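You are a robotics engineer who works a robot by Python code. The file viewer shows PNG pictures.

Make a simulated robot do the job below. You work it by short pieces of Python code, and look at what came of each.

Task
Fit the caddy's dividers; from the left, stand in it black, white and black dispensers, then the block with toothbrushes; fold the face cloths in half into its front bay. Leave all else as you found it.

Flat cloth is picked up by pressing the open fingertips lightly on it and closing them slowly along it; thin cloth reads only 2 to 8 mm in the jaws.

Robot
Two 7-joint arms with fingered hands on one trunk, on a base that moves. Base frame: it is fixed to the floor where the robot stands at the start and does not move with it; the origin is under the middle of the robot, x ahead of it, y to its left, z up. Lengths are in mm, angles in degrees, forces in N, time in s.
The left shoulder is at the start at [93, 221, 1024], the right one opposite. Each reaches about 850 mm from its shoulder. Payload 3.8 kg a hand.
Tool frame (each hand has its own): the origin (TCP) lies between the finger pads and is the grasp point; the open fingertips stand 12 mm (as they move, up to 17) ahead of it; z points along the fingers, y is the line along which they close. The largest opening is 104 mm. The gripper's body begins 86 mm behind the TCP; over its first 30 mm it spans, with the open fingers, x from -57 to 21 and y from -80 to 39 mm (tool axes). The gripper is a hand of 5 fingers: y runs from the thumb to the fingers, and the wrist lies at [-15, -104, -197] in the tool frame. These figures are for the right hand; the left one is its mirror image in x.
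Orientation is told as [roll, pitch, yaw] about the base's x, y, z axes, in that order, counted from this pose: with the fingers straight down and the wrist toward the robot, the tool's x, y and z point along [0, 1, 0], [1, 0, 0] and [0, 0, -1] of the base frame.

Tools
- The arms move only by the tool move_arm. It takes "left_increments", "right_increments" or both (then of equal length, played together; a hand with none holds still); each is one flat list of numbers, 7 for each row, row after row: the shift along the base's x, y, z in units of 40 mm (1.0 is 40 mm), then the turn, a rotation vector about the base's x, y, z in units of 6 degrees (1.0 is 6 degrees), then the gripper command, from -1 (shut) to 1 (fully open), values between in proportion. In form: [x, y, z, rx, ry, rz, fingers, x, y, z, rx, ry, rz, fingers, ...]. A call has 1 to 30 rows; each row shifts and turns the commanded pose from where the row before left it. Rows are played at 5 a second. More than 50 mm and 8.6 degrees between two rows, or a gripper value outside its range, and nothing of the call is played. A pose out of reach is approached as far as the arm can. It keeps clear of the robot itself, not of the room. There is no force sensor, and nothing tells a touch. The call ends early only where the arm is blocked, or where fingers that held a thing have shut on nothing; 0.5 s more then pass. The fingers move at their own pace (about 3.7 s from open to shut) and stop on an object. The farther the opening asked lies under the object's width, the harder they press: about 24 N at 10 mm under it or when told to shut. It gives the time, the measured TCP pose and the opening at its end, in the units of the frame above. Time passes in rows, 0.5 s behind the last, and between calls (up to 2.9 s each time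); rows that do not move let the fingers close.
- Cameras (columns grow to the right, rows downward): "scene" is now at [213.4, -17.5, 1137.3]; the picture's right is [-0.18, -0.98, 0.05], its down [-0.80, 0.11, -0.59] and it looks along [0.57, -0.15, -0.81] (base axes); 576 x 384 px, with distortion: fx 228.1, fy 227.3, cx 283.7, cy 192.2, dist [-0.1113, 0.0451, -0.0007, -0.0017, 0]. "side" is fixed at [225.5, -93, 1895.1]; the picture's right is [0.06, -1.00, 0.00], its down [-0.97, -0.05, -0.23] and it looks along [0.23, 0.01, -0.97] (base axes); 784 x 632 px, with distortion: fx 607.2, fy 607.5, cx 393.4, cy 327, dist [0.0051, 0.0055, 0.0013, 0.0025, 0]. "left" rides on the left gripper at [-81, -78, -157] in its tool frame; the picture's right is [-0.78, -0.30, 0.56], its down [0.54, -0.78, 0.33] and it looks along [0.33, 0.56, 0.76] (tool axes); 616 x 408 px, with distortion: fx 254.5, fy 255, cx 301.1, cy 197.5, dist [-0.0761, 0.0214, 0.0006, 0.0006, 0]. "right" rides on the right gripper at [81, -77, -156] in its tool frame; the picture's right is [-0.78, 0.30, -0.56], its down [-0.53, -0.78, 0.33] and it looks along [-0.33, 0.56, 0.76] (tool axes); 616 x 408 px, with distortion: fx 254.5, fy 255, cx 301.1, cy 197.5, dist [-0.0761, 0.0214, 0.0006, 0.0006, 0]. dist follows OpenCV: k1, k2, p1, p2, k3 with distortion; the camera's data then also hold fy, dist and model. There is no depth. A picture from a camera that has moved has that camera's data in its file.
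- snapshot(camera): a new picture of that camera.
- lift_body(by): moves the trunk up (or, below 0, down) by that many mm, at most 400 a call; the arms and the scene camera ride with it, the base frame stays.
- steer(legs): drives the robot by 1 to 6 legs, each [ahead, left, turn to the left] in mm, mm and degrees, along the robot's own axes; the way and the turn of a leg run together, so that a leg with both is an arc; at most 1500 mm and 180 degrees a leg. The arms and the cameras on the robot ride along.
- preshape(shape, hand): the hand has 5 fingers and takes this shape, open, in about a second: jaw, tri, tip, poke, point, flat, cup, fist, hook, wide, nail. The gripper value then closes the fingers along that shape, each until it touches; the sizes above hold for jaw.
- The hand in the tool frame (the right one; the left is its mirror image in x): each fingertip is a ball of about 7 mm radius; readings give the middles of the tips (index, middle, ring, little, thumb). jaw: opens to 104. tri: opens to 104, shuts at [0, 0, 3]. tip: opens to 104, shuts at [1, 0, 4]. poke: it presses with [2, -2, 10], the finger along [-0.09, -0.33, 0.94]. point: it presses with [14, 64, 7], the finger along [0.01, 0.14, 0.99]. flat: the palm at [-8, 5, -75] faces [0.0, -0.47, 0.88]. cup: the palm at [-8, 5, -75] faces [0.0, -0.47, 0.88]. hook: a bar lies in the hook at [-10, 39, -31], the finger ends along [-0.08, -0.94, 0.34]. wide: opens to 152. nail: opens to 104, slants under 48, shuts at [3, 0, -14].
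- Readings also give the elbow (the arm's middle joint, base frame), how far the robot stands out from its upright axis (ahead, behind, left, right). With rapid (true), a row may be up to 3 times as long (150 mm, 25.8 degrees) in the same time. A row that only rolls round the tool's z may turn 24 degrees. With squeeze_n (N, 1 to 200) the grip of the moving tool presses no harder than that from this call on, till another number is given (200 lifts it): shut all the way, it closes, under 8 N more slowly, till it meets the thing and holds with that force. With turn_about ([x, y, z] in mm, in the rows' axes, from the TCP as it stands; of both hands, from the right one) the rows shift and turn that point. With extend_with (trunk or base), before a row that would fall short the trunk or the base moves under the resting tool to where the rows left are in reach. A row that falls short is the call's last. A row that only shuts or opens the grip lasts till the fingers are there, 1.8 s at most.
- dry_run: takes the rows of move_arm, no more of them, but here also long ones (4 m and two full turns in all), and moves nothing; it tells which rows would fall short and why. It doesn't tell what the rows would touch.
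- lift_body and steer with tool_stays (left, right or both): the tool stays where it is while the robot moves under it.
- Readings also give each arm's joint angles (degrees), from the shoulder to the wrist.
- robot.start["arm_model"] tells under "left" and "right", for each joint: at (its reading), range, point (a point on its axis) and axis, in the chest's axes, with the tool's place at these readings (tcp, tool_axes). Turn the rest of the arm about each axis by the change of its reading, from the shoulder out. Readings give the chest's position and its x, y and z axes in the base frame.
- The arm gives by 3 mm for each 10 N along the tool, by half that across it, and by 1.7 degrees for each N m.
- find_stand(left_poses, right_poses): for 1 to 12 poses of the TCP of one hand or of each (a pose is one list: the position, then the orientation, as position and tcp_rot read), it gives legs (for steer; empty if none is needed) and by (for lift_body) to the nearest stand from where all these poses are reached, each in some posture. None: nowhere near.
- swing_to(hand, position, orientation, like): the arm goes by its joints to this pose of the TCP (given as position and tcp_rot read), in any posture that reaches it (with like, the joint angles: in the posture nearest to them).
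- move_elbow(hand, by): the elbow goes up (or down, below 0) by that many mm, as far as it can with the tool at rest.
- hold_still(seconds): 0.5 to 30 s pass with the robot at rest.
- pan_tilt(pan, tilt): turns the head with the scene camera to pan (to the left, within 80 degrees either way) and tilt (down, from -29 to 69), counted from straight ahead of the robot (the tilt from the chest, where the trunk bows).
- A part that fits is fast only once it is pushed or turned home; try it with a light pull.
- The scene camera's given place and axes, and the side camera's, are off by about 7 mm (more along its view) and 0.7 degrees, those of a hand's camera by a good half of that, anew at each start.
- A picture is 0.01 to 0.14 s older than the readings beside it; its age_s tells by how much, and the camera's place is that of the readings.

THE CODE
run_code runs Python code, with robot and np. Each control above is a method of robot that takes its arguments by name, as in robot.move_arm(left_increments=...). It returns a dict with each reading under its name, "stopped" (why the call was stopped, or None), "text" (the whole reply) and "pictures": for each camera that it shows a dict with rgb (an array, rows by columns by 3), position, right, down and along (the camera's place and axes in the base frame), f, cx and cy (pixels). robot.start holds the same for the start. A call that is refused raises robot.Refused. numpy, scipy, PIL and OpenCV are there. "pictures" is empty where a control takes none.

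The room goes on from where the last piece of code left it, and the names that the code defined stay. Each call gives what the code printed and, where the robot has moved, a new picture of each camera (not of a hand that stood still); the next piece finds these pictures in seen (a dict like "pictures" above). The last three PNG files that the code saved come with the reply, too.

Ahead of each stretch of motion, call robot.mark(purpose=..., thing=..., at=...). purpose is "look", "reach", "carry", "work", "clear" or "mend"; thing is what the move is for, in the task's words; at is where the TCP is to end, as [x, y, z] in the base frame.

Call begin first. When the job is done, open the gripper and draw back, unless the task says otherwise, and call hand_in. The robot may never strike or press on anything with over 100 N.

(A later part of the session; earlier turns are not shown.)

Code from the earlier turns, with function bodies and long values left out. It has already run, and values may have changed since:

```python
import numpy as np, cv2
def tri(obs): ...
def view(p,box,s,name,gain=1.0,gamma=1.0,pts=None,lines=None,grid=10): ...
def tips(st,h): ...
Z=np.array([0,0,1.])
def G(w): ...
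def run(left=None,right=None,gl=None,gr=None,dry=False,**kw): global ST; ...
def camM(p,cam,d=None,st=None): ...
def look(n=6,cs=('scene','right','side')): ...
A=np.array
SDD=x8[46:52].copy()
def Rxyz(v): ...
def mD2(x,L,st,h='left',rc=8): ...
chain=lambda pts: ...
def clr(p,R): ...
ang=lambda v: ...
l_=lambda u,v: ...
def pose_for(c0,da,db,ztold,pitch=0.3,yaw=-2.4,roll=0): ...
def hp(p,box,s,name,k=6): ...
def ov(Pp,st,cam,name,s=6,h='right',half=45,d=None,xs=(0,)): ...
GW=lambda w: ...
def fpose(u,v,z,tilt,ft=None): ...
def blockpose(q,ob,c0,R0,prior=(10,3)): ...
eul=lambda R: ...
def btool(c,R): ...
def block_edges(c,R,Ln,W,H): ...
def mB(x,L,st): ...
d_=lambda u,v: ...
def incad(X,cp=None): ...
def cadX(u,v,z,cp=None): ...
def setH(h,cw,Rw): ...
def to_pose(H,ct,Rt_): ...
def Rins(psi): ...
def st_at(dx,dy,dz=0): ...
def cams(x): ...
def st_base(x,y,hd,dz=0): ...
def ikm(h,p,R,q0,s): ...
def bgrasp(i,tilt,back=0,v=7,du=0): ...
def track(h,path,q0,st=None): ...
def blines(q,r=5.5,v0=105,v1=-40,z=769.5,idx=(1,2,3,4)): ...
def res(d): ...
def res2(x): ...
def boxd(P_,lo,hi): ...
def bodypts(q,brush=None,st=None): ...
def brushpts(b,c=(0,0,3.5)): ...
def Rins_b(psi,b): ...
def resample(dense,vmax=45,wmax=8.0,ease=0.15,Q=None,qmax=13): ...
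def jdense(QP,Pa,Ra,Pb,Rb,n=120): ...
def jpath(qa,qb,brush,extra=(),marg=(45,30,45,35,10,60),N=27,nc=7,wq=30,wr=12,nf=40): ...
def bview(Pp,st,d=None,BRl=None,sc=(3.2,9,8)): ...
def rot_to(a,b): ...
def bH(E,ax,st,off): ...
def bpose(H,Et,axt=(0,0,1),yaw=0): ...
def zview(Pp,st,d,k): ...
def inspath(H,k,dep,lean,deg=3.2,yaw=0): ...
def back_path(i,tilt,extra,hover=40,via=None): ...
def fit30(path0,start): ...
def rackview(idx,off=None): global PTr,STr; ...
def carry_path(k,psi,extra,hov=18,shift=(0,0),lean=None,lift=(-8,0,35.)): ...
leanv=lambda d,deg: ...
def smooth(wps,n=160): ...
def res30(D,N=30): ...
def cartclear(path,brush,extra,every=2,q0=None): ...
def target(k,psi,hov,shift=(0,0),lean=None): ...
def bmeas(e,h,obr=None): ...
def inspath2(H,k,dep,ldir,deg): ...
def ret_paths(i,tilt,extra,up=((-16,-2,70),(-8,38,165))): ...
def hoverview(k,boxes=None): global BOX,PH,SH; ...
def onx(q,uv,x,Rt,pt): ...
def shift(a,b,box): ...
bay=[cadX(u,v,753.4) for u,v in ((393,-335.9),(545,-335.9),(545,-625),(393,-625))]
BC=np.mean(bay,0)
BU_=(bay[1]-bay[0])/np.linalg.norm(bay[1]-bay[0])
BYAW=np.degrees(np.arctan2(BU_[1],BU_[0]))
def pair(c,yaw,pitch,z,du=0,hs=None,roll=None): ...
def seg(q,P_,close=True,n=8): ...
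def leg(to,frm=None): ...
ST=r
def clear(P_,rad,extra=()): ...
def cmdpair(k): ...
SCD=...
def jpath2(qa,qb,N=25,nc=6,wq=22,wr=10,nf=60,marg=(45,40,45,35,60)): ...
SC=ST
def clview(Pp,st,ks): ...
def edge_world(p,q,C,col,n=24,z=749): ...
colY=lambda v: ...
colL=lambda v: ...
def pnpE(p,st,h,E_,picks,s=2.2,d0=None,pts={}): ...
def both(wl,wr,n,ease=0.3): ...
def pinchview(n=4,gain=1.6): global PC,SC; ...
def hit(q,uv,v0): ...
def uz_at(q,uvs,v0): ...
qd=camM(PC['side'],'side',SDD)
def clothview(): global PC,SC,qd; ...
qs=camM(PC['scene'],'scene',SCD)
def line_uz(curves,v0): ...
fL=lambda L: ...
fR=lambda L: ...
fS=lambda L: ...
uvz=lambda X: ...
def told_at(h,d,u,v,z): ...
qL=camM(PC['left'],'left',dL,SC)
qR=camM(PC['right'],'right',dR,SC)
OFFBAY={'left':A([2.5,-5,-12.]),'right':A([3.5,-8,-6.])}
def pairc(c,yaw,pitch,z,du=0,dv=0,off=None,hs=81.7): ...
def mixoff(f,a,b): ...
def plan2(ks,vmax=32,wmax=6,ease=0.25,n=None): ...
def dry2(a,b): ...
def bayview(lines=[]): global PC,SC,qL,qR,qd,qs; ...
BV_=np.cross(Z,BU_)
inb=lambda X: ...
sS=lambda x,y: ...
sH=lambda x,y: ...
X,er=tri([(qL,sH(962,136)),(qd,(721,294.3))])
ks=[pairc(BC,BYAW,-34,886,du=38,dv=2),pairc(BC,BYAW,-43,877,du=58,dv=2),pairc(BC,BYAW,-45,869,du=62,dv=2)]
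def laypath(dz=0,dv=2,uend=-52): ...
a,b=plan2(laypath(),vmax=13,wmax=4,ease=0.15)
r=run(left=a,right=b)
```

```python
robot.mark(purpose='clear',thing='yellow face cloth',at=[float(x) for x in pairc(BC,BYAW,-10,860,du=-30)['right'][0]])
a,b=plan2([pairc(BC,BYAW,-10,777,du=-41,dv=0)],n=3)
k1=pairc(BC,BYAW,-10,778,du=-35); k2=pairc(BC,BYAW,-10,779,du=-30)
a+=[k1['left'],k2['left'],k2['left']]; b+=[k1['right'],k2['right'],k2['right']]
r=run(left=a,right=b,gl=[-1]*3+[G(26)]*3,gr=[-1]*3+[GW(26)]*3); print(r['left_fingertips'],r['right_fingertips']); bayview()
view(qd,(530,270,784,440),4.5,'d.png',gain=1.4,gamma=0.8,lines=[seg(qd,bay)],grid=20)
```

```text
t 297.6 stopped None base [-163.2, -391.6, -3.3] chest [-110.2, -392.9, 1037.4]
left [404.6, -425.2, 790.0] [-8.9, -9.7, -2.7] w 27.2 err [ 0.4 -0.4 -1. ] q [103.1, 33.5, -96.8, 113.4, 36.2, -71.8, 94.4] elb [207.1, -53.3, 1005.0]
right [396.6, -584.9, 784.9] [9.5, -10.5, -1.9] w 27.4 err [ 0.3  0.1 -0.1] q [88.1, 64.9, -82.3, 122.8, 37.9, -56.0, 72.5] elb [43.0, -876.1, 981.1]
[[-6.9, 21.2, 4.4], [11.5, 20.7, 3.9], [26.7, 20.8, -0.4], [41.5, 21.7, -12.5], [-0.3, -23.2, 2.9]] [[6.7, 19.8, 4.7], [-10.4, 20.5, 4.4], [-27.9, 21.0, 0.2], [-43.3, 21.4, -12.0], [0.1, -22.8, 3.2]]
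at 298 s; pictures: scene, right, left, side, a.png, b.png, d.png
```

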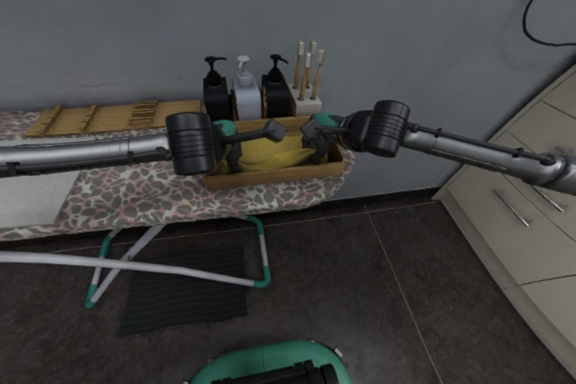

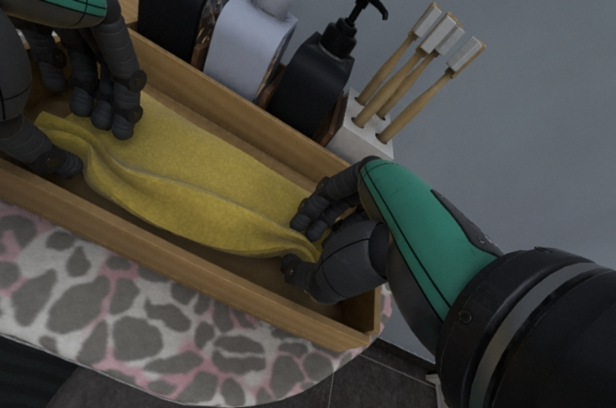

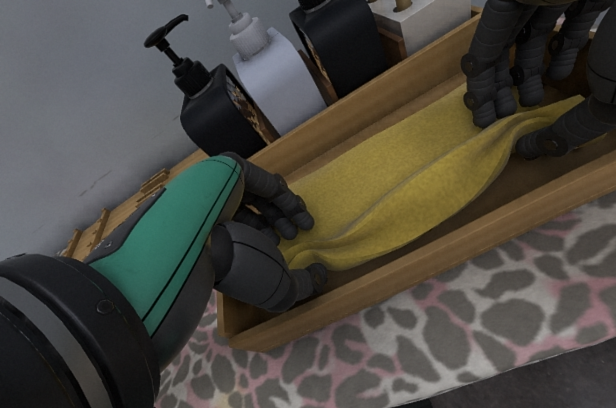

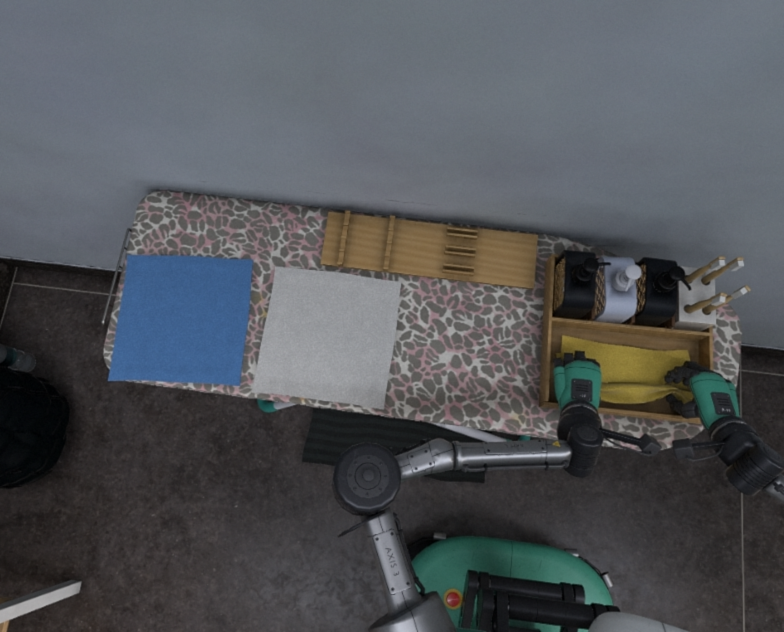

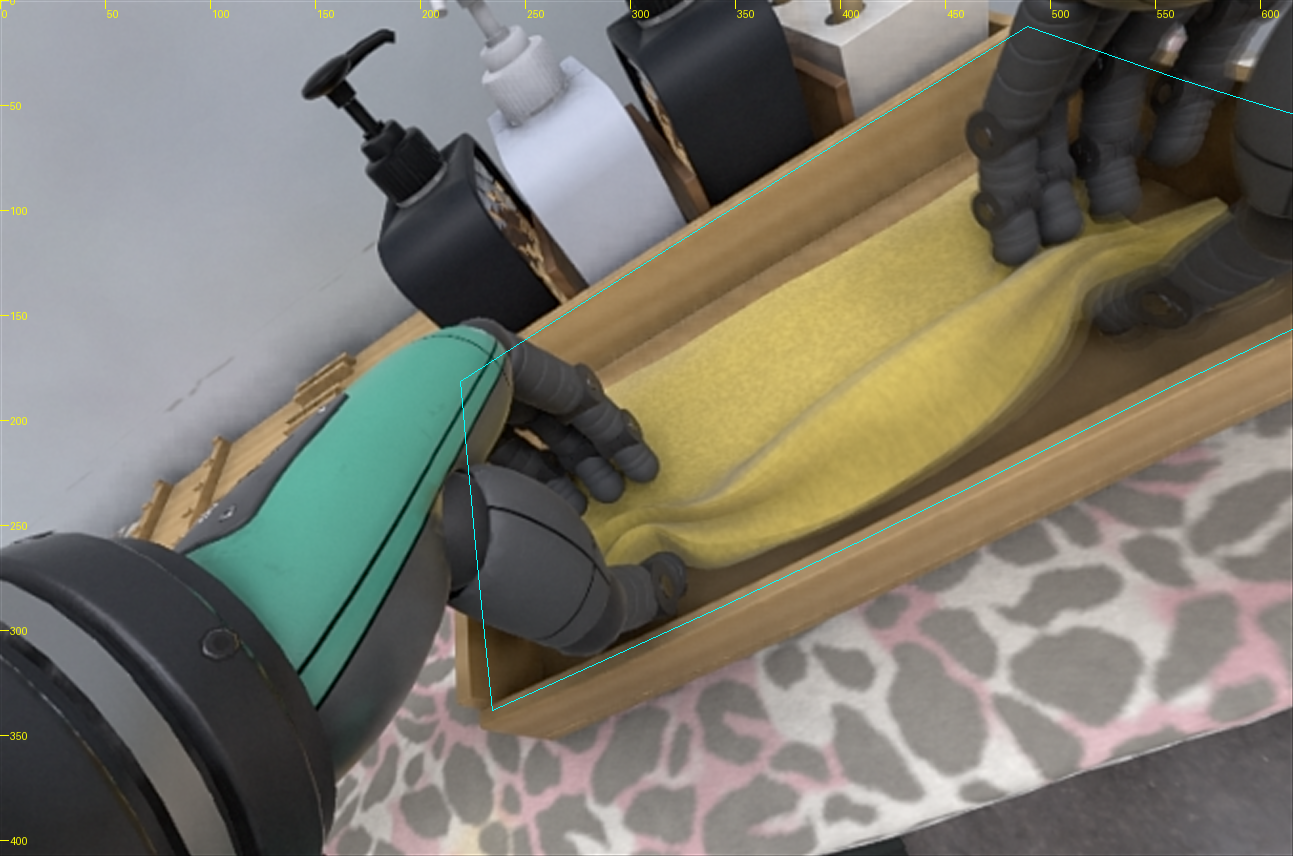

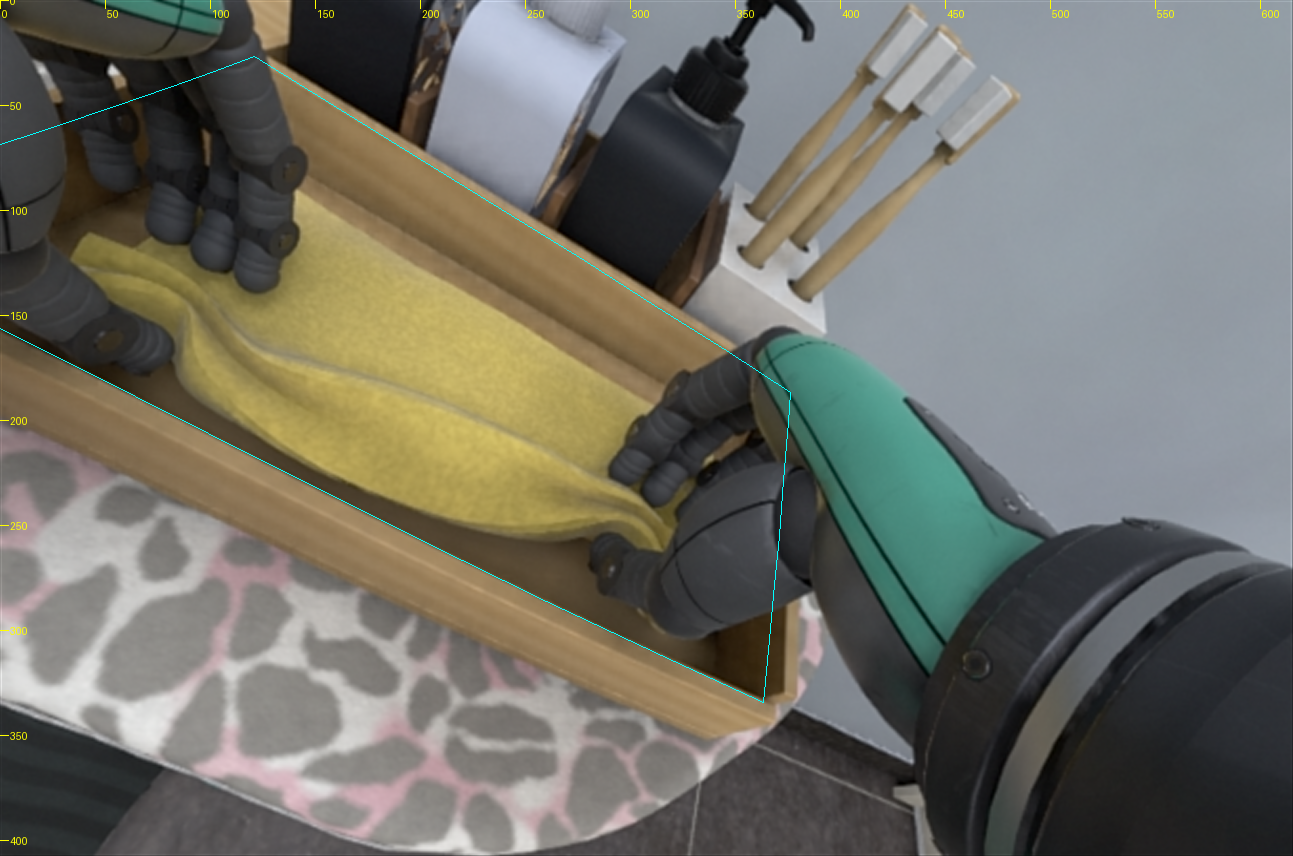

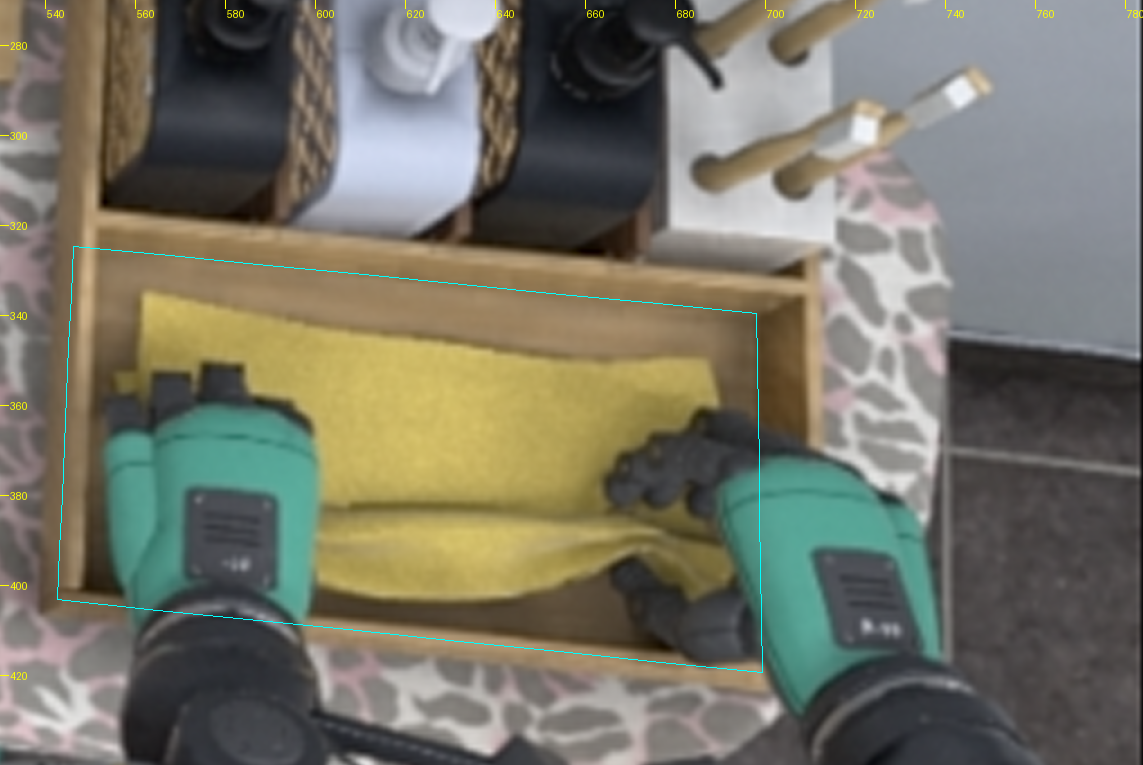

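```python
import time, inspect
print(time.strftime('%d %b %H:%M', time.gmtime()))
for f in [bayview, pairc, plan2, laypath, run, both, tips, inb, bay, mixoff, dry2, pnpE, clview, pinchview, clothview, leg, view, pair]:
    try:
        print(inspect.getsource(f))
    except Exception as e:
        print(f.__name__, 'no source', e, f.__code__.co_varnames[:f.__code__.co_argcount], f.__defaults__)
bayview()
```

```text
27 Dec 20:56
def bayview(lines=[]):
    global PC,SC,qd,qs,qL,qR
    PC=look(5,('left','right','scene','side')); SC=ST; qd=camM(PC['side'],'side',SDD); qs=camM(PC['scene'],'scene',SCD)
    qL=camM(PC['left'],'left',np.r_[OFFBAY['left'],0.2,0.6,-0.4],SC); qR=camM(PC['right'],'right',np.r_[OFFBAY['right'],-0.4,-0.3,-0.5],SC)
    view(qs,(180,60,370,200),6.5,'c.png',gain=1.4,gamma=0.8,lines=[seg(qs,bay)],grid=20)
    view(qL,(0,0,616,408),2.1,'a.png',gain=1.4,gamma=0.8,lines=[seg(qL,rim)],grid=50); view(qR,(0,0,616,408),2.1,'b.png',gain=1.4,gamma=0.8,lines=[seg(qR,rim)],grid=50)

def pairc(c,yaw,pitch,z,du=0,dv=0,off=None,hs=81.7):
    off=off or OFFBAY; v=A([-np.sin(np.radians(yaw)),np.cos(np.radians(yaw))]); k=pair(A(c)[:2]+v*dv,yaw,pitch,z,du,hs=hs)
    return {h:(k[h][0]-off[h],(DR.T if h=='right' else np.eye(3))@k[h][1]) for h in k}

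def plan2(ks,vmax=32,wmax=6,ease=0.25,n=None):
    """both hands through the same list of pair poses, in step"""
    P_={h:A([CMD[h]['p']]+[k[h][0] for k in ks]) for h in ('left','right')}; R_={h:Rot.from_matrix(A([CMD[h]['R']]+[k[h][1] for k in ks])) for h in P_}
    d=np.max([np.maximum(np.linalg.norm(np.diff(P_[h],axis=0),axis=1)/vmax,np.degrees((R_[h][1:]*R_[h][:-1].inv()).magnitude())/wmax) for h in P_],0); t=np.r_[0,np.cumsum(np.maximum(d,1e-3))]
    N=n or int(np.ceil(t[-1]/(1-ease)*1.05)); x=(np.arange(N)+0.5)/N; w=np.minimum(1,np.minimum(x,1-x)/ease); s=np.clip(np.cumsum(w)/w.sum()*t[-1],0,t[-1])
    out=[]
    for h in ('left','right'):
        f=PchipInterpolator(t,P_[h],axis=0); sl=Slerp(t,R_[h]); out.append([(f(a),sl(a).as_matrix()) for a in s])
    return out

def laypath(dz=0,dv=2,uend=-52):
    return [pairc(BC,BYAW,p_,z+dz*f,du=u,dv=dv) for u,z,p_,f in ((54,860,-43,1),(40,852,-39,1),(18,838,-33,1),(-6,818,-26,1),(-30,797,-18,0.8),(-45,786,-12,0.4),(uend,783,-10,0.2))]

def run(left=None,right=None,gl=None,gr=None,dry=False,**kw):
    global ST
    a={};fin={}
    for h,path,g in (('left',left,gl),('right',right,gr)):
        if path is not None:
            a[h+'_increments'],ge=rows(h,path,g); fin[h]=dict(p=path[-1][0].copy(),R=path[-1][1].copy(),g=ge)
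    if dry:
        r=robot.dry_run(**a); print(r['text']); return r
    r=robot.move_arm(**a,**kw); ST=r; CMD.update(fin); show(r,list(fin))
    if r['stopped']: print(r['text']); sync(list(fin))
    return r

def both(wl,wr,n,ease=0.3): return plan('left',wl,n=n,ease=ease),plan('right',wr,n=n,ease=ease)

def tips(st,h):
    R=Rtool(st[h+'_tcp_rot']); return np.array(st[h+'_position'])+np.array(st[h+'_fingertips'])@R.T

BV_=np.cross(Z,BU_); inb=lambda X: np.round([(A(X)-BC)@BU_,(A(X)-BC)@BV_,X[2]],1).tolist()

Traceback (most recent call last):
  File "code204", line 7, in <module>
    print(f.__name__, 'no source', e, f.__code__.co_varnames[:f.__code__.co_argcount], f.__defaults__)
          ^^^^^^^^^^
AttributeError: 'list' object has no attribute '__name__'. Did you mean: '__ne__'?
at 298 s; pictures: none, as the robot has not moved
```

```python
bayview()
for h in ('left','right'): print(h,[inb(t+OFFBAY[h]) for t in tips(ST,h)], ST[h+'_opening'] if h+'_opening' in ST else '')
print(ST.keys())
```

```text
left [[-8.1, 73.7, 778.3], [-8.1, 91.9, 775.9], [-8.3, 107.6, 777.8], [-8.9, 124.1, 787.5], [-52.0, 80.6, 771.3]] 
right [[-9.7, -74.0, 779.0], [-8.4, -90.9, 776.7], [-8.0, -108.9, 778.0], [-9.1, -126.1, 787.4], [-51.6, -81.1, 771.7]] 
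dict_keys(['stopped', 'text', 'time_s', 'left_position', 'left_tcp_rot', 'left_width', 'left_shape', 'left_fingertips', 'left_joint angles', 'left_elbow', 'right_position', 'right_tcp_rot', 'right_width', 'right_shape', 'right_fingertips', 'right_joint angles', 'right_elbow', "left joints allow a turn about the tool's z of", "right joints allow a turn about the tool's z of", 'trunk travel left (down, up)', 'robot x, y, heading', 'stands out', 'chest position', 'chest axes', 'head pan, tilt', 'pictures'])
at 298 s; pictures: c.png, a.png, b.png
```

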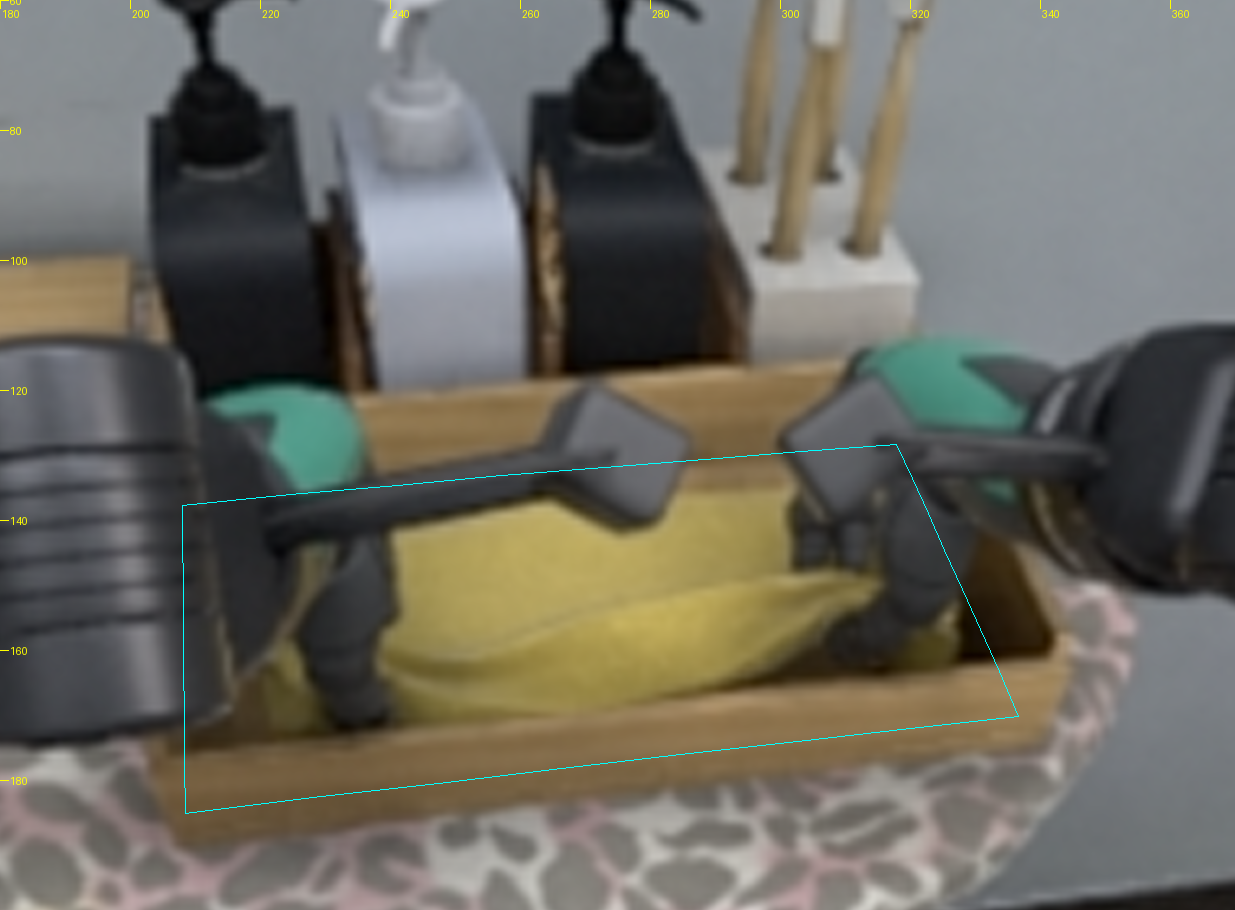

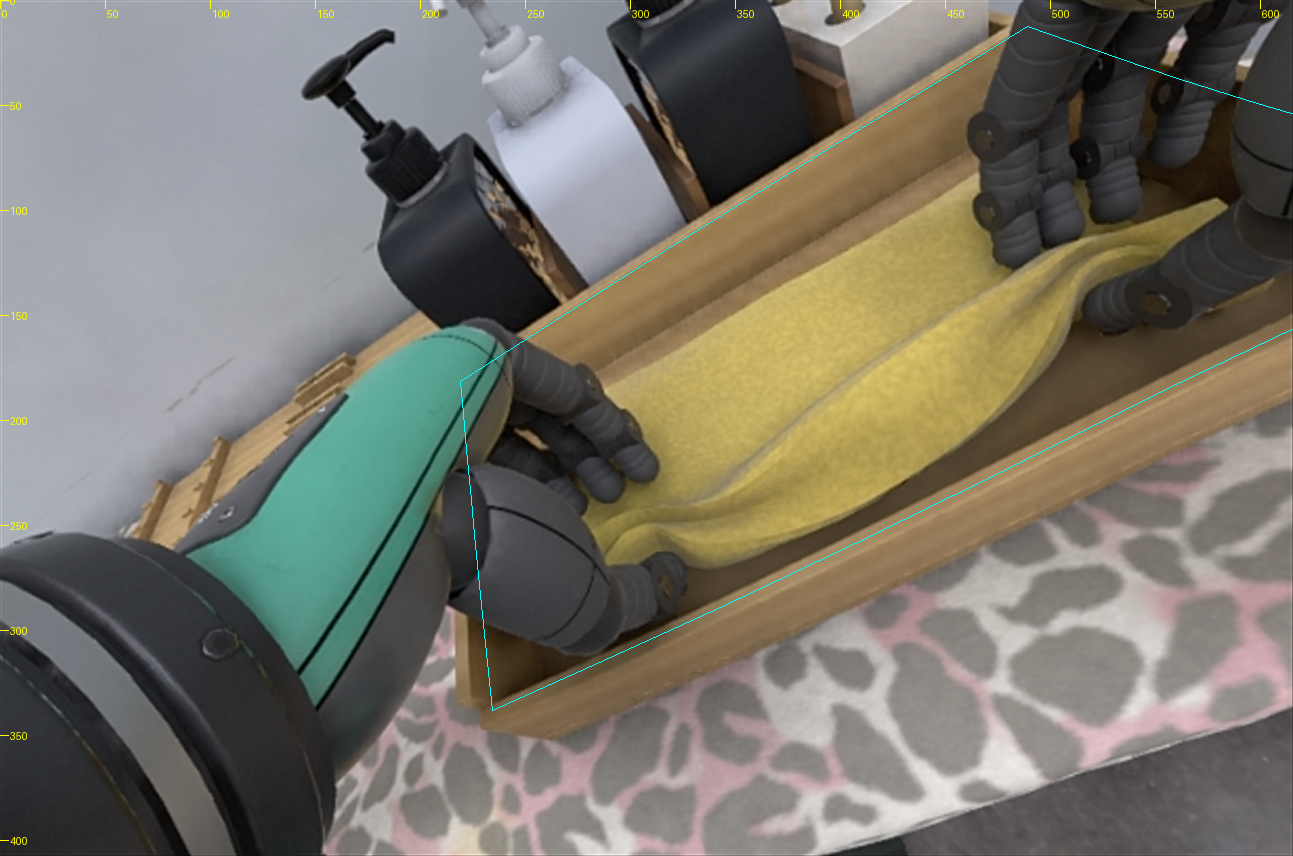

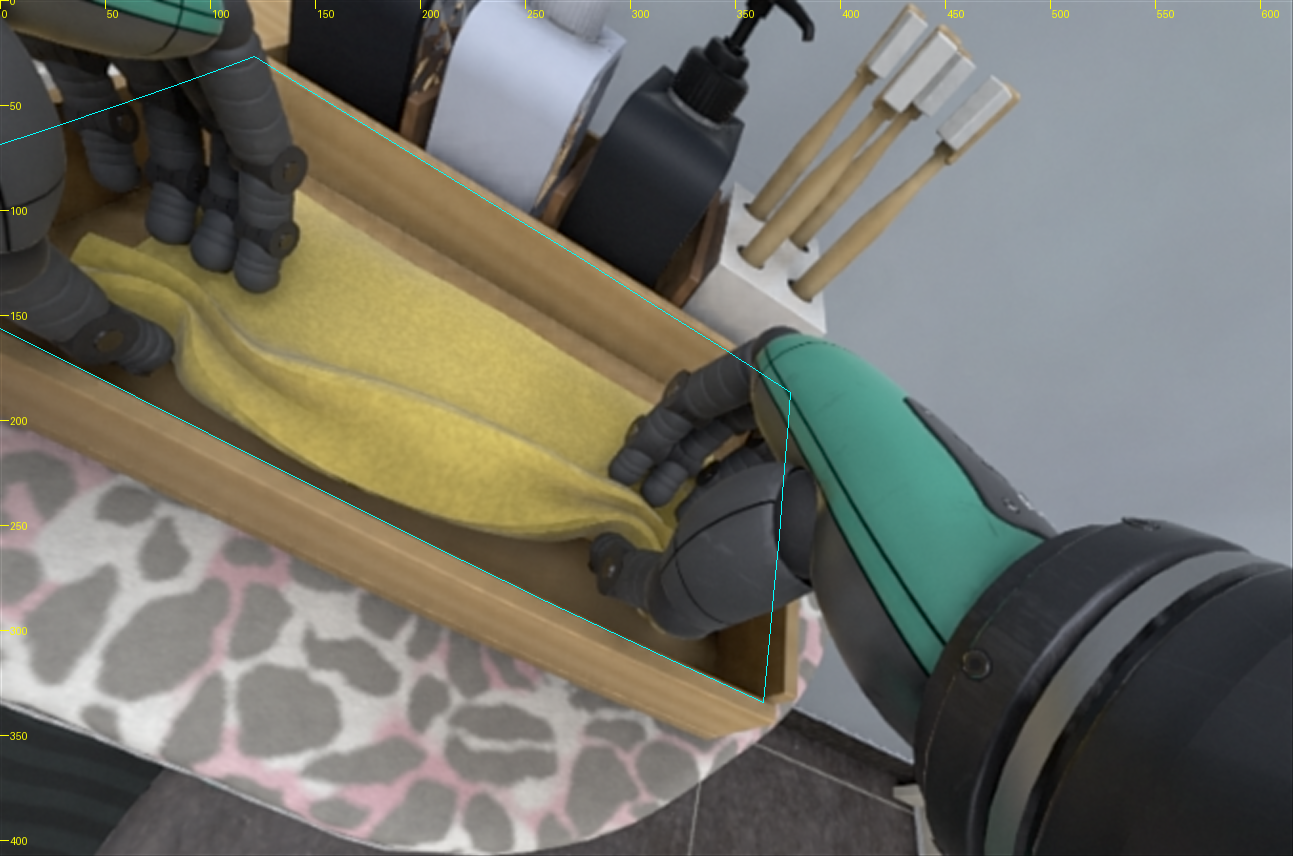

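```python
k=pairc(BC,BYAW,-10,814,du=-32)
robot.mark(purpose='clear',thing='yellow face cloth',at=[float(x) for x in k['right'][0]])
a,b=plan2([k],n=4)
run(left=a,right=b)
bayview()
```

```text
t 299.4 stopped None base [-163.2, -391.6, -3.3] chest [-110.0, -393.0, 1037.2]
left [402.3, -424.6, 824.6] [-8.8, -9.6, -2.7] w 26.4 err [ 0.1  0.1 -1.4] q [106.7, 34.2, -94.6, 114.9, 41.1, -73.9, 92.6] elb [207.1, -50.9, 1022.9]
right [394.6, -585.2, 818.3] [9.4, -10.4, -1.9] w 27.6 err [ 0.3 -0.3 -1.7] q [91.1, 65.7, -79.6, 124.5, 43.4, -59.3, 70.0] elb [40.9, -877.9, 991.0]
at 299 s; pictures: scene, right, left, side, c.png, a.png, b.png
```

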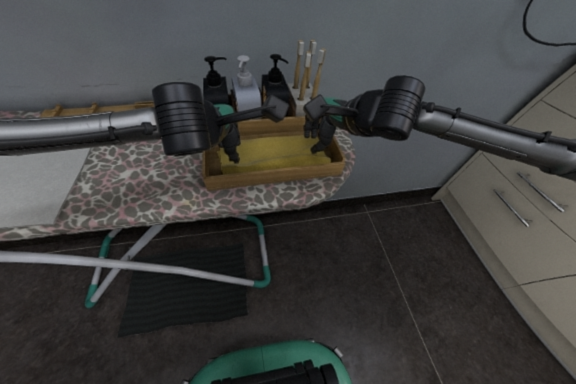

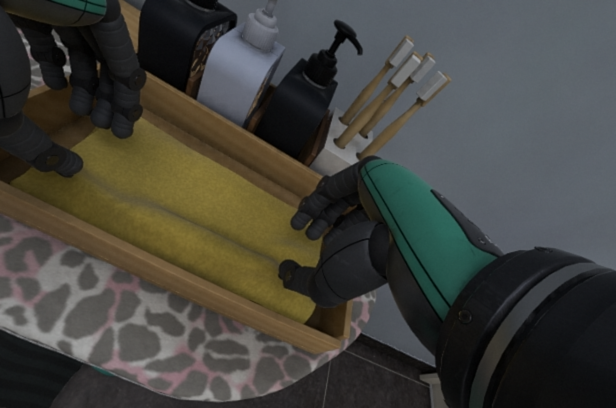

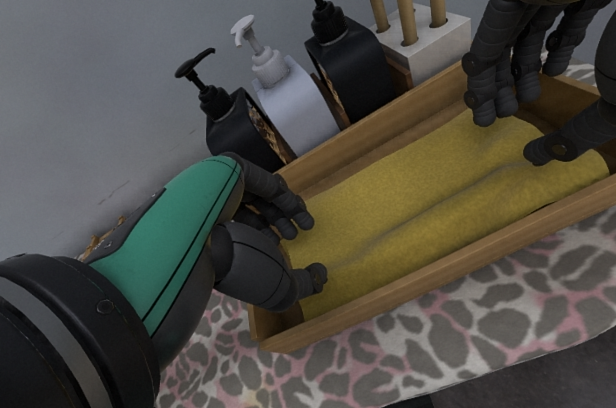

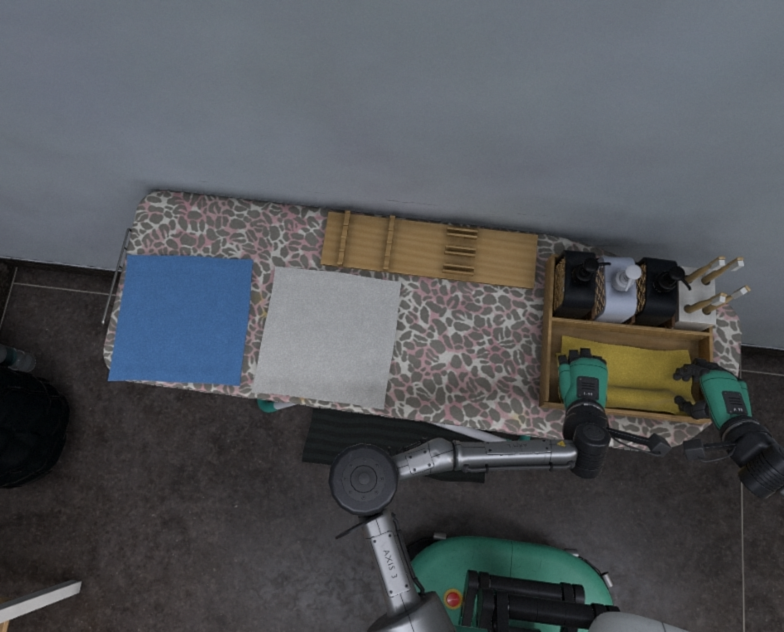

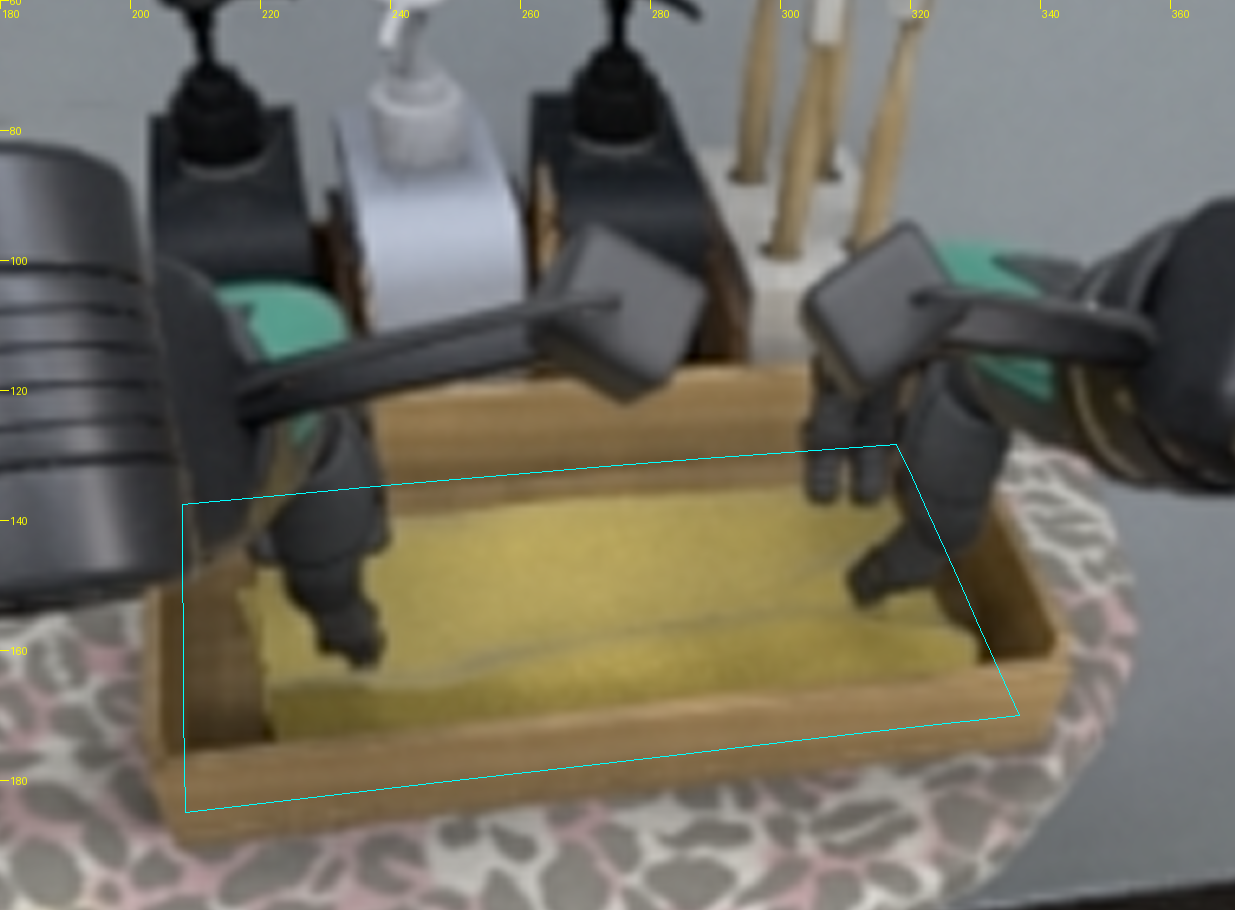

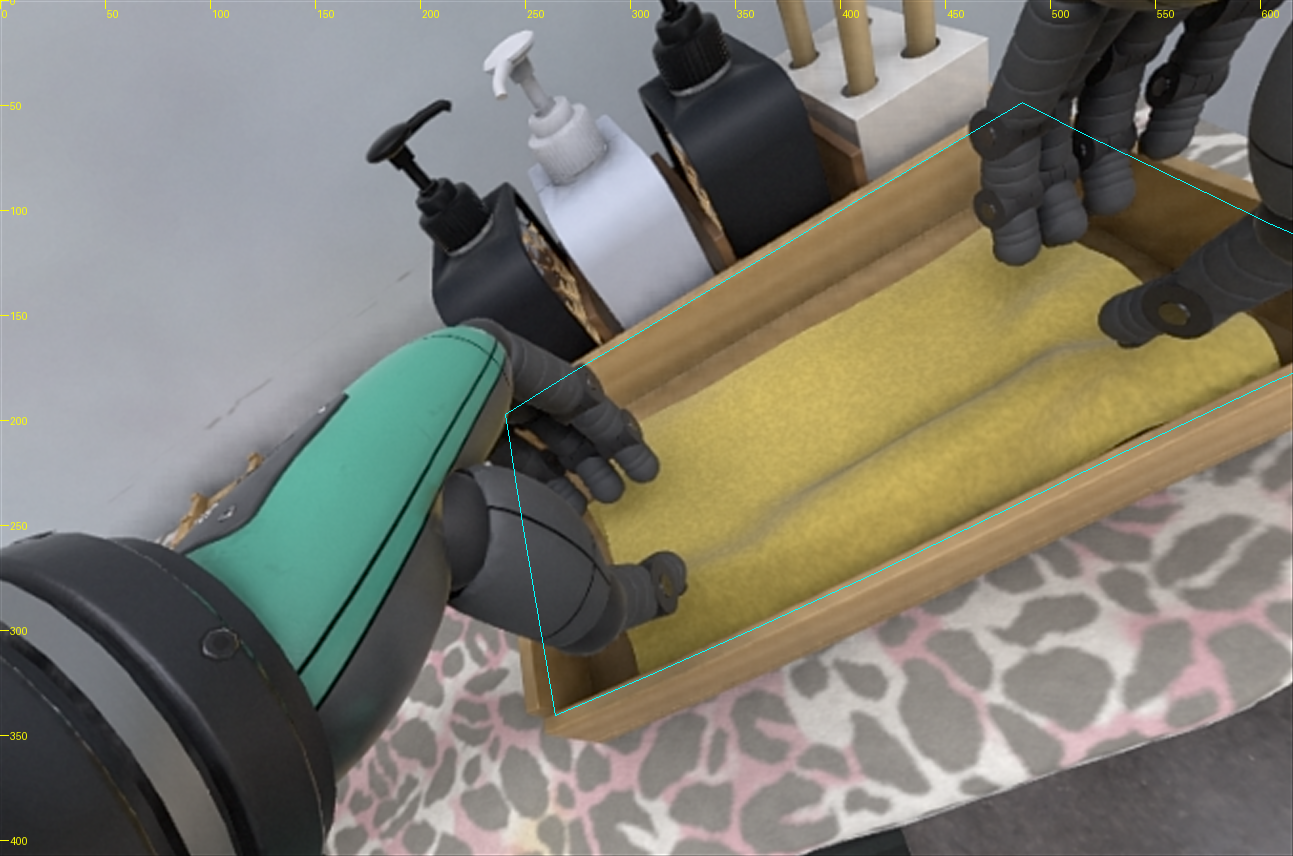

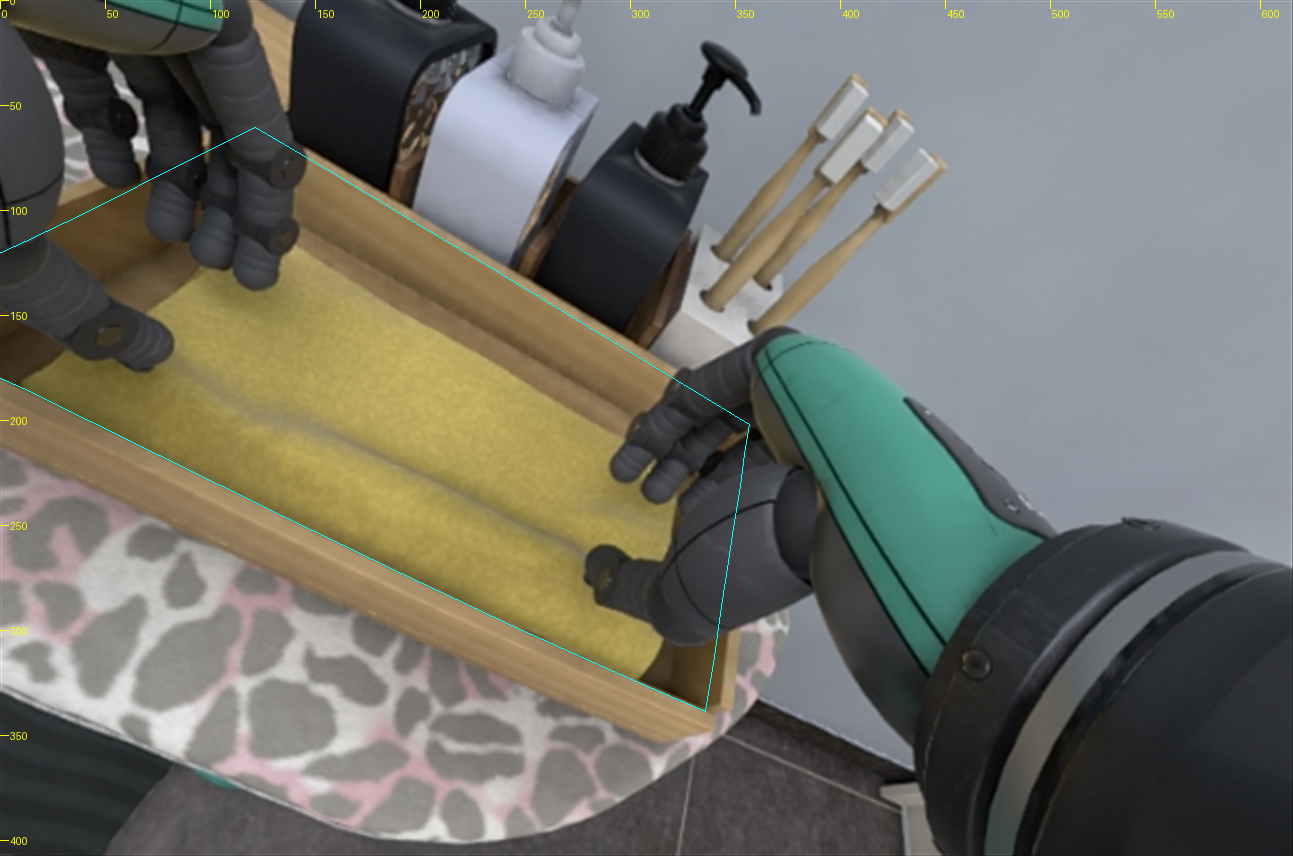

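```python
PC=look(12,('left','right','scene','side')); qd=camM(PC['side'],'side',SDD); qs=camM(PC['scene'],'scene',SCD)
qL=camM(PC['left'],'left',np.r_[OFFBAY['left'],0.2,0.6,-0.4],SC); qR=camM(PC['right'],'right',np.r_[OFFBAY['right'],-0.4,-0.3,-0.5],SC)
def ul(q,us,z=758): return [seg(q,[BC*A([1,1,0])+u*BU_-140*BV_+z*Z,BC*A([1,1,0])+u*BU_+140*BV_+z*Z],close=False) for u in us]
view(qd,(535,310,725,430),6.5,'c.png',gain=1.5,gamma=0.8,grid=10)
view(qR,(0,90,200,230),6.5,'b.png',gain=1.9,gamma=0.9,grid=10)
view(qL,(440,80,616,230),6.5,'a.png',gain=1.9,gamma=0.9,grid=10)
```

```text
at 299 s; pictures: c.png, b.png, a.png
```

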